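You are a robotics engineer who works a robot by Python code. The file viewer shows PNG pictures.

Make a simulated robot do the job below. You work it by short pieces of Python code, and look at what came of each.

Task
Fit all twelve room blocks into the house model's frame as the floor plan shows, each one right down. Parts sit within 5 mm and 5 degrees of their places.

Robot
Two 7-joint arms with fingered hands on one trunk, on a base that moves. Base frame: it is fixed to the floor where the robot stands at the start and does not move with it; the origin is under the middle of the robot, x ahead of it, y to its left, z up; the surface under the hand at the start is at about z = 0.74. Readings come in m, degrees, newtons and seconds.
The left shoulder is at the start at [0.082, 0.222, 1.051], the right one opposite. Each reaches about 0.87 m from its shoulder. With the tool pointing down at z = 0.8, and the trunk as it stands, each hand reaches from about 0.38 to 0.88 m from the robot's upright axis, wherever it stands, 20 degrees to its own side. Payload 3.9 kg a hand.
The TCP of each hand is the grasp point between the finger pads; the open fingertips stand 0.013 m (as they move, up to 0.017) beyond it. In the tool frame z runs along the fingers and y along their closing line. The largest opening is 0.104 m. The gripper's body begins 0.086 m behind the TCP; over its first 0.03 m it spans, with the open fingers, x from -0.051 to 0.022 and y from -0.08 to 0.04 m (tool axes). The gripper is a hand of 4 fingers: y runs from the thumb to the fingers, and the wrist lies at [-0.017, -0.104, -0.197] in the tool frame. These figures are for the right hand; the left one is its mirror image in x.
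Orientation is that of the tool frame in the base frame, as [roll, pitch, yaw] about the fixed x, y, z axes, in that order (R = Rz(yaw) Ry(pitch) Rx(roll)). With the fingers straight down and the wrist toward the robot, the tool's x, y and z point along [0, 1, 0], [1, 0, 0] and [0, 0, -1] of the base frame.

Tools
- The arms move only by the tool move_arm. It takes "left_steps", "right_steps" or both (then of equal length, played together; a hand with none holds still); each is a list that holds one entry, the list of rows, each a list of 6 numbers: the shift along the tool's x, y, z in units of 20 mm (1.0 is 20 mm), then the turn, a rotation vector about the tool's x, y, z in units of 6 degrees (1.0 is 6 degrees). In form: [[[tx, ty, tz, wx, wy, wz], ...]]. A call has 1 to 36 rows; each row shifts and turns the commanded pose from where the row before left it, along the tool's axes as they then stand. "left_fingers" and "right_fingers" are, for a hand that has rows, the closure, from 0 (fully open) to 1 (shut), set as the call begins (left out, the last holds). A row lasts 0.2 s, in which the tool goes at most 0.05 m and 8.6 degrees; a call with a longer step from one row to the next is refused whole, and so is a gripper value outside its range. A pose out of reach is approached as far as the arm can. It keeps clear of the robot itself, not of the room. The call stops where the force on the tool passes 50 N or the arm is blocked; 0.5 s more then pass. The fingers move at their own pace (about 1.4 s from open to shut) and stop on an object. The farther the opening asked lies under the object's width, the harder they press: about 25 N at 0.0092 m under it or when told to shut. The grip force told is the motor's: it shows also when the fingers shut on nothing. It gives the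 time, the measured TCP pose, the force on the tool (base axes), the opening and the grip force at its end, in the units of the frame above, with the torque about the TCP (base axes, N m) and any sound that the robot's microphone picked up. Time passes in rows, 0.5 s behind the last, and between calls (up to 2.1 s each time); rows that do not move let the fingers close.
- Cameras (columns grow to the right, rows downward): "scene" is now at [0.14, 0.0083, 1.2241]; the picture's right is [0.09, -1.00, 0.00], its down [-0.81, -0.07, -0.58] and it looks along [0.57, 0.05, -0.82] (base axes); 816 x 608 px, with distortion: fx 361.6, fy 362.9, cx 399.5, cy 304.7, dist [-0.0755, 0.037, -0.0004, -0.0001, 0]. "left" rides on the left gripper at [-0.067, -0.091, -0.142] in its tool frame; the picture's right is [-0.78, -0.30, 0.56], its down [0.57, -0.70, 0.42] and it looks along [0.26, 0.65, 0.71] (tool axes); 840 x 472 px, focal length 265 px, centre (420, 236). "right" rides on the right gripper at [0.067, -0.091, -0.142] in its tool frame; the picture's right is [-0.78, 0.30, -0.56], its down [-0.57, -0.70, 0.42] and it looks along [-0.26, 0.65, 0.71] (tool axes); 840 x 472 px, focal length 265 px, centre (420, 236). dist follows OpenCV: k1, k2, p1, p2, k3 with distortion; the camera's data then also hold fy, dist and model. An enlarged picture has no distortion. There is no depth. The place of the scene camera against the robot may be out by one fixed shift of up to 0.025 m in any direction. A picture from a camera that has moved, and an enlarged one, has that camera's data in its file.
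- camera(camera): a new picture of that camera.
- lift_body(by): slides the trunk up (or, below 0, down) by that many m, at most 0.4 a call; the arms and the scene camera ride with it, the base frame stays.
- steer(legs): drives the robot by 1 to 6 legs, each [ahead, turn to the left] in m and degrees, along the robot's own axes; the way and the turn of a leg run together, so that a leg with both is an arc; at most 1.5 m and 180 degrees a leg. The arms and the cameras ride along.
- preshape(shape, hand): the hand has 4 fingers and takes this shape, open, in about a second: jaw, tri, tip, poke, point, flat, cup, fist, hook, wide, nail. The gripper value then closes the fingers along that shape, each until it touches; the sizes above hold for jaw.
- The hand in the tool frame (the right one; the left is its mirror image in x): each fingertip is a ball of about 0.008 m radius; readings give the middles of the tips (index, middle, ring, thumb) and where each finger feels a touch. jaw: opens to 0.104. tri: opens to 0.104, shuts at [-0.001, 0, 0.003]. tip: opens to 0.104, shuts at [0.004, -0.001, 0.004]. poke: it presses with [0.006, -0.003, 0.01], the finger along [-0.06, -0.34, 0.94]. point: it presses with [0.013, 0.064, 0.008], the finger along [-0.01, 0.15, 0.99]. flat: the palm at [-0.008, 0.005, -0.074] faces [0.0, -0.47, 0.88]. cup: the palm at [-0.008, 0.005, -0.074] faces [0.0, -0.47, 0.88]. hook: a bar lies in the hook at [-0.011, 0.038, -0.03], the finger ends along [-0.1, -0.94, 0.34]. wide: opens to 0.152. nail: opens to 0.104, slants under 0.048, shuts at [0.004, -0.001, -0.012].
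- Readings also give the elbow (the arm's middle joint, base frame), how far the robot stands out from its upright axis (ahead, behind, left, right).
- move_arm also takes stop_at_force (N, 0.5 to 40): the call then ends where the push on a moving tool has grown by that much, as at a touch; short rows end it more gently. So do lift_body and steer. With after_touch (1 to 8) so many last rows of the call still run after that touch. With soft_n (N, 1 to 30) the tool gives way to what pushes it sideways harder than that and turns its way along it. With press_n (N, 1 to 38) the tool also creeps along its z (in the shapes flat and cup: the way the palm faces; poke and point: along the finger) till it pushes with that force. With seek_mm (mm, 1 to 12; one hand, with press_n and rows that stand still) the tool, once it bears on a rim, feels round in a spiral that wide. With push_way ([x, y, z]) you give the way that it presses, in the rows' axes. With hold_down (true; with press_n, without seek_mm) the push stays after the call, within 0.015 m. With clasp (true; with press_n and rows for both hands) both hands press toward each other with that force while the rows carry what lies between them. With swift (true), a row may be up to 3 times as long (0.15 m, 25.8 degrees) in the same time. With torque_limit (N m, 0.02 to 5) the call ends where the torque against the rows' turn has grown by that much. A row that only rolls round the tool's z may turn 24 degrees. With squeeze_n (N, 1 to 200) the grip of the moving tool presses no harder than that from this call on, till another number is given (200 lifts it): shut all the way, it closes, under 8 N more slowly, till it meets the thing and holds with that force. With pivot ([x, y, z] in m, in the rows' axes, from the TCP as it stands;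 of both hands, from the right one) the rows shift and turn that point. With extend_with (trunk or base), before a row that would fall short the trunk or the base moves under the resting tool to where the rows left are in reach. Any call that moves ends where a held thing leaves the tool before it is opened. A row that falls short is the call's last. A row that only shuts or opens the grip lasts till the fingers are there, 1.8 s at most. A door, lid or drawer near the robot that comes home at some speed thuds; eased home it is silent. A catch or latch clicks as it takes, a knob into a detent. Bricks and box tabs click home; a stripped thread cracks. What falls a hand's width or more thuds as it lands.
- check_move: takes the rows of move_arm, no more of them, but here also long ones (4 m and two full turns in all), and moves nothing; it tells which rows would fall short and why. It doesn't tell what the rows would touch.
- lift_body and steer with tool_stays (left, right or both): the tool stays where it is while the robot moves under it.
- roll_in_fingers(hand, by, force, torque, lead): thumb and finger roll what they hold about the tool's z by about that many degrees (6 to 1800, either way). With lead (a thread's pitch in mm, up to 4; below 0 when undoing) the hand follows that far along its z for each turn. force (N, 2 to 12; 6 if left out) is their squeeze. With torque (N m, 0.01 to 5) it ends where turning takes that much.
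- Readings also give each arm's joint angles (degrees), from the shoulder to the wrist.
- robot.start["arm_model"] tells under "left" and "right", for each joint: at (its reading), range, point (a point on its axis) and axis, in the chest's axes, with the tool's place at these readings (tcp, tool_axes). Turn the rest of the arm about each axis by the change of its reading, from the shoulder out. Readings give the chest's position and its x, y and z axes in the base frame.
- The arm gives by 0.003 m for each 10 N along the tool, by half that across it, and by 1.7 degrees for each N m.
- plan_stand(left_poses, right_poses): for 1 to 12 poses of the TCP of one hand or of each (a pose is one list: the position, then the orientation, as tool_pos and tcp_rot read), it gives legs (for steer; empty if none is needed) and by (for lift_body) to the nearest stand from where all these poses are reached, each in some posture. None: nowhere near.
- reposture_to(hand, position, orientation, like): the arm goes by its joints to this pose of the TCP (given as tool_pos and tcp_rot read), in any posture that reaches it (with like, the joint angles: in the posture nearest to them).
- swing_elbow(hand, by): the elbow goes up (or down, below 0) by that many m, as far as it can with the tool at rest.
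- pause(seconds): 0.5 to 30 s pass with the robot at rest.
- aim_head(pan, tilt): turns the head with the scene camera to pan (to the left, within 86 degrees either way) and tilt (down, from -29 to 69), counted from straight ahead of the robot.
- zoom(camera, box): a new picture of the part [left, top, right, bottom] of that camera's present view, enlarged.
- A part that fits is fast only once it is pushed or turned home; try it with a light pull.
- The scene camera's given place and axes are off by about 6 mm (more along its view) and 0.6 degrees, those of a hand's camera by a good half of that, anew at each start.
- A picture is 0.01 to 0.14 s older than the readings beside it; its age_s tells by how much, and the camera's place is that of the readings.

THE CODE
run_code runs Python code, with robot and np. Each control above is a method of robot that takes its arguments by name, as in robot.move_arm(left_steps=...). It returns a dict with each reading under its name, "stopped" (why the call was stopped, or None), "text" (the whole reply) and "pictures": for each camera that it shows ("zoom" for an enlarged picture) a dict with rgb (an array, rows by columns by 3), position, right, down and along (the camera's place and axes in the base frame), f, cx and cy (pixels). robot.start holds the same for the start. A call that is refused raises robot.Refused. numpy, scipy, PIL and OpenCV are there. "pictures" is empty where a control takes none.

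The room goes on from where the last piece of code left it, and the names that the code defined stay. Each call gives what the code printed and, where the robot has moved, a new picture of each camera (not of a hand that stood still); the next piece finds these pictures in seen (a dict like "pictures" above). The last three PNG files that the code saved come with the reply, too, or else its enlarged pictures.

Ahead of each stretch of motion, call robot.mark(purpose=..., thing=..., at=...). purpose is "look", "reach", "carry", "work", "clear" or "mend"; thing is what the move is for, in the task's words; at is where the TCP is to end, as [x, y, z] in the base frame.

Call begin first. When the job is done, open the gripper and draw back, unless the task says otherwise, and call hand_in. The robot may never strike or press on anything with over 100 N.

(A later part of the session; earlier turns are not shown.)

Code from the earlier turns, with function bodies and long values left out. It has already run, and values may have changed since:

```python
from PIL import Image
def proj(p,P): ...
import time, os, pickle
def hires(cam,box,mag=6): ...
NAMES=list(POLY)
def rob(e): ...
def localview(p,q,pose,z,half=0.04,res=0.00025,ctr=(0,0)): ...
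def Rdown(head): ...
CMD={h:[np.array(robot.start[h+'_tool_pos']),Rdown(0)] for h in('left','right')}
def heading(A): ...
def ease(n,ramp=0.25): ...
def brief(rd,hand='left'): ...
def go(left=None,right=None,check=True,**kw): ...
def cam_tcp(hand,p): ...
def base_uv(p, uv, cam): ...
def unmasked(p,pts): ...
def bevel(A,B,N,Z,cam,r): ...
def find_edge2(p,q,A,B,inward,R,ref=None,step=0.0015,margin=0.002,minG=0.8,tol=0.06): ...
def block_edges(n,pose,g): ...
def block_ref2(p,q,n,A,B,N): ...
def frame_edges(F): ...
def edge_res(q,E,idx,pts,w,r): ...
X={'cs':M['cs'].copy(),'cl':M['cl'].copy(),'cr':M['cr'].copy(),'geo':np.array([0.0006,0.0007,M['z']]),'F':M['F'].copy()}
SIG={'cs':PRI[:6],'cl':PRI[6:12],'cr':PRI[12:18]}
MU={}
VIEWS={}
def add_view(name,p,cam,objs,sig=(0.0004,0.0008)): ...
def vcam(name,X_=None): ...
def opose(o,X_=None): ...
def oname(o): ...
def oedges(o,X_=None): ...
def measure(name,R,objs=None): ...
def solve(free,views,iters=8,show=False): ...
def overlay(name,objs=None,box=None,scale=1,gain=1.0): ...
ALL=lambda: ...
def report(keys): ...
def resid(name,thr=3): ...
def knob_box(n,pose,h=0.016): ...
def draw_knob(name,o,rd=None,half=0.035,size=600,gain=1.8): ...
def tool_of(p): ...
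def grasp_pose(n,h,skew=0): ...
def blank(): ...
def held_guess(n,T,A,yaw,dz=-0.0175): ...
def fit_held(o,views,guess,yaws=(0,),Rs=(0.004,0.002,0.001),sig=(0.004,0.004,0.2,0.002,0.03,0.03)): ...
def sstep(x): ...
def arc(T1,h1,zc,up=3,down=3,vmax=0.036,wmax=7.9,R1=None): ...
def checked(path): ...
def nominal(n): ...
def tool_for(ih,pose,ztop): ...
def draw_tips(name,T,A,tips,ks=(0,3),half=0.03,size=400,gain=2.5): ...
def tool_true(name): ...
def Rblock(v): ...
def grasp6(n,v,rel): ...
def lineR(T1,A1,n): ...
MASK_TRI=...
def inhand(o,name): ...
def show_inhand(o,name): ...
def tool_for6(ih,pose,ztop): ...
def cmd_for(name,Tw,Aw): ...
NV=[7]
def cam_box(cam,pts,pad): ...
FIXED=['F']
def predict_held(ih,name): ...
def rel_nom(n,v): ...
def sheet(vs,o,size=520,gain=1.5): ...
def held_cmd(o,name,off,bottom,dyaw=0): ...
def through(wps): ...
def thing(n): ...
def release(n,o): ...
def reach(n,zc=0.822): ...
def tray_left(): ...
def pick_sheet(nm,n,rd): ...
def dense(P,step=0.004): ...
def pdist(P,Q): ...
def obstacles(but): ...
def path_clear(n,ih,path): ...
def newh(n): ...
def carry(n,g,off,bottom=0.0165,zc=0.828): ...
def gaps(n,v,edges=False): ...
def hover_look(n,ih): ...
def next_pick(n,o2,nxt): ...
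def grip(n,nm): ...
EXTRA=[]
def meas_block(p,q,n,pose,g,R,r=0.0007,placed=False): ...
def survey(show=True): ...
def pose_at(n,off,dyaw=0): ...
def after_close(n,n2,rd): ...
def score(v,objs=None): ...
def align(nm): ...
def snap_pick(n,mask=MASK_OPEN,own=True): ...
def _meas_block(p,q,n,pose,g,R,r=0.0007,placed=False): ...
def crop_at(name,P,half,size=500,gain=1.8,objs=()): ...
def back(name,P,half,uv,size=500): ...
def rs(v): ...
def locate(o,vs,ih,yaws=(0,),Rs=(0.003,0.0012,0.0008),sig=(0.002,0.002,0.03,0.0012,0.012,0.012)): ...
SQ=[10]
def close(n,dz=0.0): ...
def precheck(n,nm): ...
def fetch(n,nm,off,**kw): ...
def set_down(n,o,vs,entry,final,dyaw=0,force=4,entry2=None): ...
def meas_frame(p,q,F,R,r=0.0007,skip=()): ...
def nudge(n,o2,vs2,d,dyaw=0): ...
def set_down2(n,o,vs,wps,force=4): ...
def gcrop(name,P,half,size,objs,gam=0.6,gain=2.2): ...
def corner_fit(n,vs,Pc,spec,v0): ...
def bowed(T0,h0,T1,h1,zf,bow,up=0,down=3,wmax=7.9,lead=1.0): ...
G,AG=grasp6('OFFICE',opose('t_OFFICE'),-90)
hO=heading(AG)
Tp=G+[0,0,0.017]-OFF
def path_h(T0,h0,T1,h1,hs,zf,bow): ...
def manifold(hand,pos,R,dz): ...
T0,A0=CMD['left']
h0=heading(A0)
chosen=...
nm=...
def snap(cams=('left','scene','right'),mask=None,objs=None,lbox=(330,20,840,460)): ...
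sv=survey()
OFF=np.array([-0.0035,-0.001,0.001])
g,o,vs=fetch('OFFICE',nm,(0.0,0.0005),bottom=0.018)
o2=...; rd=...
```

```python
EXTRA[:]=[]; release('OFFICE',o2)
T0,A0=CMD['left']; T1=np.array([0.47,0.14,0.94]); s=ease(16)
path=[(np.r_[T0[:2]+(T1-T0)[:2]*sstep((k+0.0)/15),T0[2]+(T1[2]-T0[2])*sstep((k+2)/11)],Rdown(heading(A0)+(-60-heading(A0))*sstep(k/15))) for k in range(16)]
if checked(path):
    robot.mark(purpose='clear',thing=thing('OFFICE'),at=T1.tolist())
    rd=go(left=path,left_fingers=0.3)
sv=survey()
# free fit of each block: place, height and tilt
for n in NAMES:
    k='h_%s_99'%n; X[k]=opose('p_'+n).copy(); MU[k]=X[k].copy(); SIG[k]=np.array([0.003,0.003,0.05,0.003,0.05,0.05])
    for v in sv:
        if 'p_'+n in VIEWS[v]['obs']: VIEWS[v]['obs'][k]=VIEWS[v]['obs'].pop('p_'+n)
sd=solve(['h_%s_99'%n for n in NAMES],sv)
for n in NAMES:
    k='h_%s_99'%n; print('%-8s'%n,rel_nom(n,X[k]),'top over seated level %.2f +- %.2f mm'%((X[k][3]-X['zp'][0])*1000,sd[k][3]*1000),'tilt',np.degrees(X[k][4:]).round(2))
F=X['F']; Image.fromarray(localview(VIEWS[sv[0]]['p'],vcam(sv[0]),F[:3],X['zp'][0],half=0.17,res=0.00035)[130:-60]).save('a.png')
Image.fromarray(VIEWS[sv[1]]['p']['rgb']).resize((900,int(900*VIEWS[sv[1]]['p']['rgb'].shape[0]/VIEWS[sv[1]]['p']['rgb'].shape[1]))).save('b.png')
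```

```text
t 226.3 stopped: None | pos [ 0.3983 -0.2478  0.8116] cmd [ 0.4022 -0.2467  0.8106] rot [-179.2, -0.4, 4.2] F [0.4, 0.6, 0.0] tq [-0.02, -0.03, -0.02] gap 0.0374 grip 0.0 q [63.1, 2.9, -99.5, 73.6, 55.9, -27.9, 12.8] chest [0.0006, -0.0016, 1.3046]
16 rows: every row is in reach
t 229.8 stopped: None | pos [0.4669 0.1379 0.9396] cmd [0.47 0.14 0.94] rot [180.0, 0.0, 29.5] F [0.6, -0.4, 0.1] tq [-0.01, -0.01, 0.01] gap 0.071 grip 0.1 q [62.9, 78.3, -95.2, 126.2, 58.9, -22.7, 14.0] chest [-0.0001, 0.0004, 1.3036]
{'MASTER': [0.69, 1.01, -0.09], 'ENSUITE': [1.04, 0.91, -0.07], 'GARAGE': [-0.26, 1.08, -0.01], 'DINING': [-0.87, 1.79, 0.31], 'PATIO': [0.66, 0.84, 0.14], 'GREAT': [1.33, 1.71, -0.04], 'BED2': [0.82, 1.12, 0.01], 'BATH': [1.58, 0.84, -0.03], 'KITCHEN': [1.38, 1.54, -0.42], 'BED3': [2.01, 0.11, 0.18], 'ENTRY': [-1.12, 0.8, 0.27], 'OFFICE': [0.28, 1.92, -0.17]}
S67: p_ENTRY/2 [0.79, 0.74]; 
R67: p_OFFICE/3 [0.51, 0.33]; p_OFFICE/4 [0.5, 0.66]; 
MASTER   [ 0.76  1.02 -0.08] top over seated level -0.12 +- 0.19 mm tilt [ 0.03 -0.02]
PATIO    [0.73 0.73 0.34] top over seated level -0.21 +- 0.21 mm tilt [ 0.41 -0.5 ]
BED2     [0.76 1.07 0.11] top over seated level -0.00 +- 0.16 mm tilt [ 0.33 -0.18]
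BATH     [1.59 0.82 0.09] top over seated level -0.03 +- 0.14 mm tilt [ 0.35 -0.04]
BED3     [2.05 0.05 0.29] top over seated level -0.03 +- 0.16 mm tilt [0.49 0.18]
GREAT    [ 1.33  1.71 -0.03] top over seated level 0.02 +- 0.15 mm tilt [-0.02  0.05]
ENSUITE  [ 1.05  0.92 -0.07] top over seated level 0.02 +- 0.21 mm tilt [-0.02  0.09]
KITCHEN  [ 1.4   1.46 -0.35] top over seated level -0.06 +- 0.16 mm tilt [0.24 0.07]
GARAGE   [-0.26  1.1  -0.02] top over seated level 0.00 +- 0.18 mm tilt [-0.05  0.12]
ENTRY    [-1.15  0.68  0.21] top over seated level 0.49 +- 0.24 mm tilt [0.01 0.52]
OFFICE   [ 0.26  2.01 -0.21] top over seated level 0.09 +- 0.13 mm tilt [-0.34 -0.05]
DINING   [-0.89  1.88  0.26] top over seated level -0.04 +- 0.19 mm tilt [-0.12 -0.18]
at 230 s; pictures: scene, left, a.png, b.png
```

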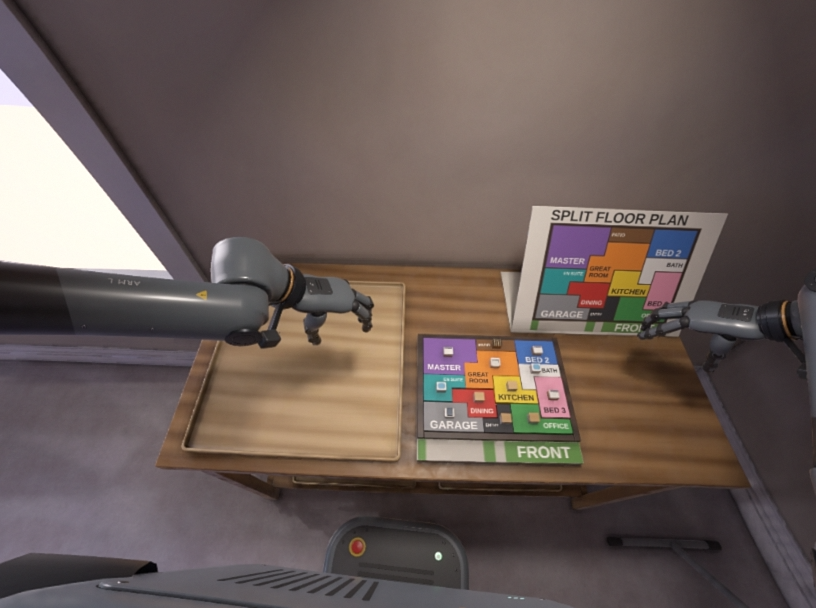

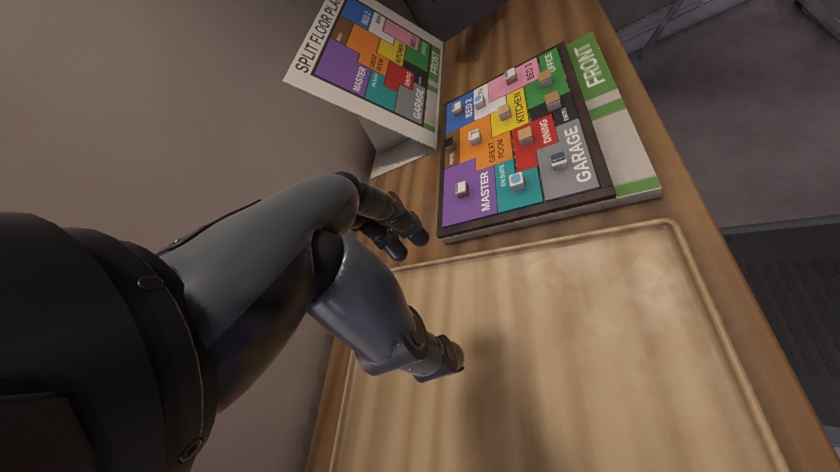

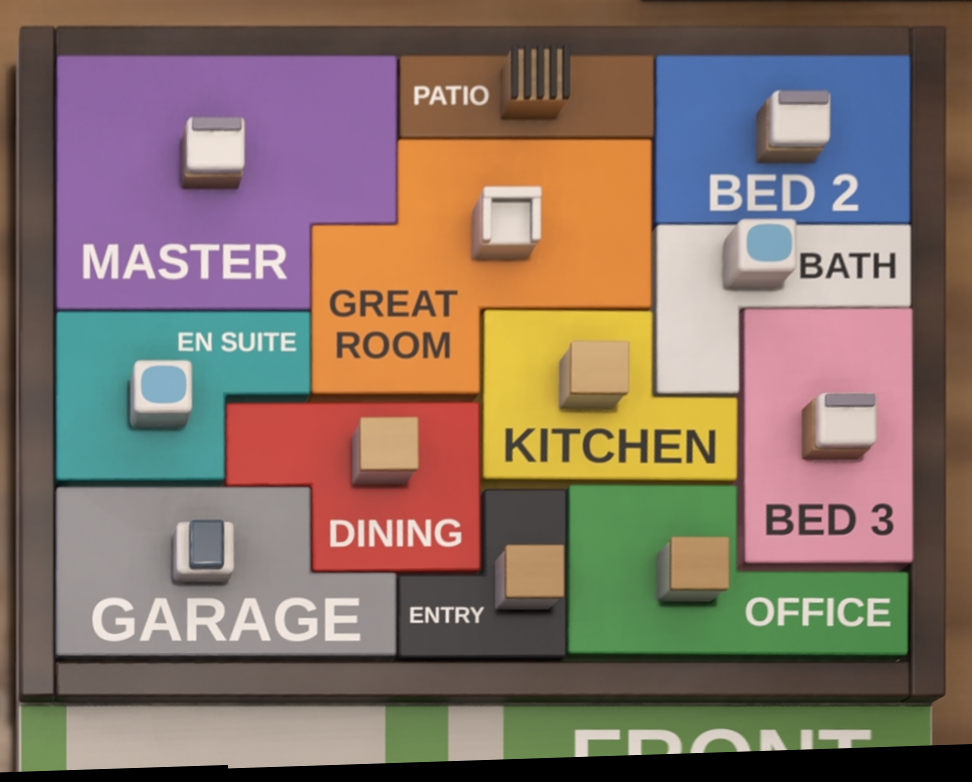

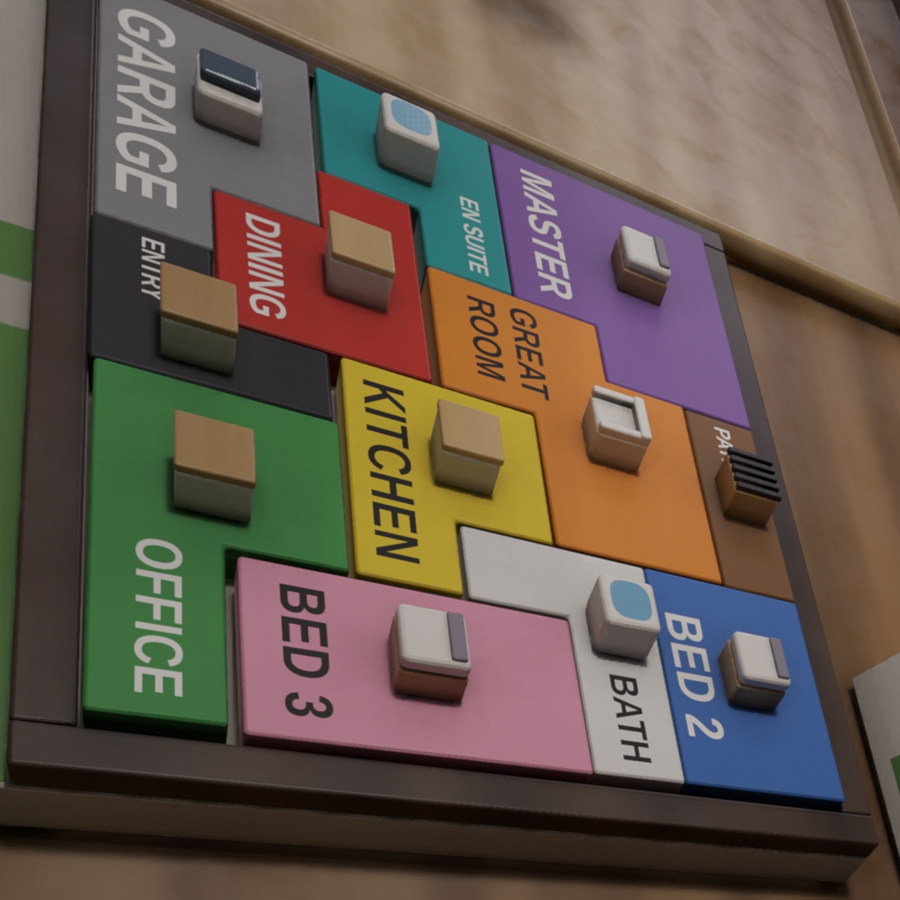

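```python
os.remove('b.png')
p=hires('left',[500,60,620,150],6); p['mask']=MASK_TRI; add_view('Lf',p,'left',FIXED,sig=(0.001,0.0015))
for R in(0.003,0.0012,0.0008): measure('Lf',R); solve(['v_Lf'],['Lf'])
v=pose_at('ENTRY',(-0.0006,0.0012)); Pc=np.r_[v[:2],v[3]]
Image.fromarray(np.hstack([gcrop(k,Pc,0.052,520,[],gam=0.75,gain=1.5) for k in('Lf',sv[0],sv[1])])).save('a.png')
spec={}
for k in('Lf',sv[0],sv[1]):
    Mx=crop_at(k,Pc,0.052,520)[1]; print(k,(proj(vcam(k),block_edges('ENTRY',v,0.0005)[0])@Mx[:,:2].T+Mx[:,2]).round().tolist())
```

```text
Lf [[82.0, 350.0], [66.0, 259.0], [374.0, 124.0], [435.0, 321.0], [264.0, 387.0], [239.0, 285.0]]
S67 [[216.0, 90.0], [358.0, 95.0], [402.0, 390.0], [100.0, 380.0], [85.0, 232.0], [235.0, 237.0]]
R67 [[458.0, 304.0], [465.0, 403.0], [100.0, 304.0], [106.0, 93.0], [284.0, 152.0], [287.0, 253.0]]
at 230 s; pictures: a.png
```

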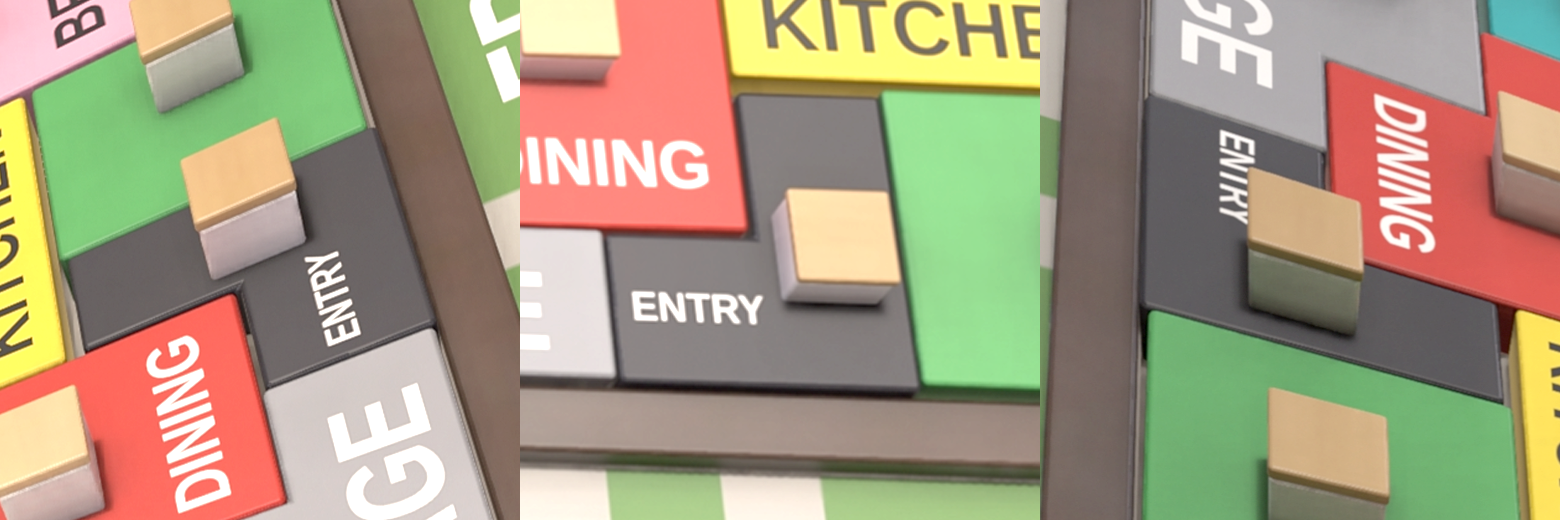

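Request:
hand_in()

```text
Handed in.
```

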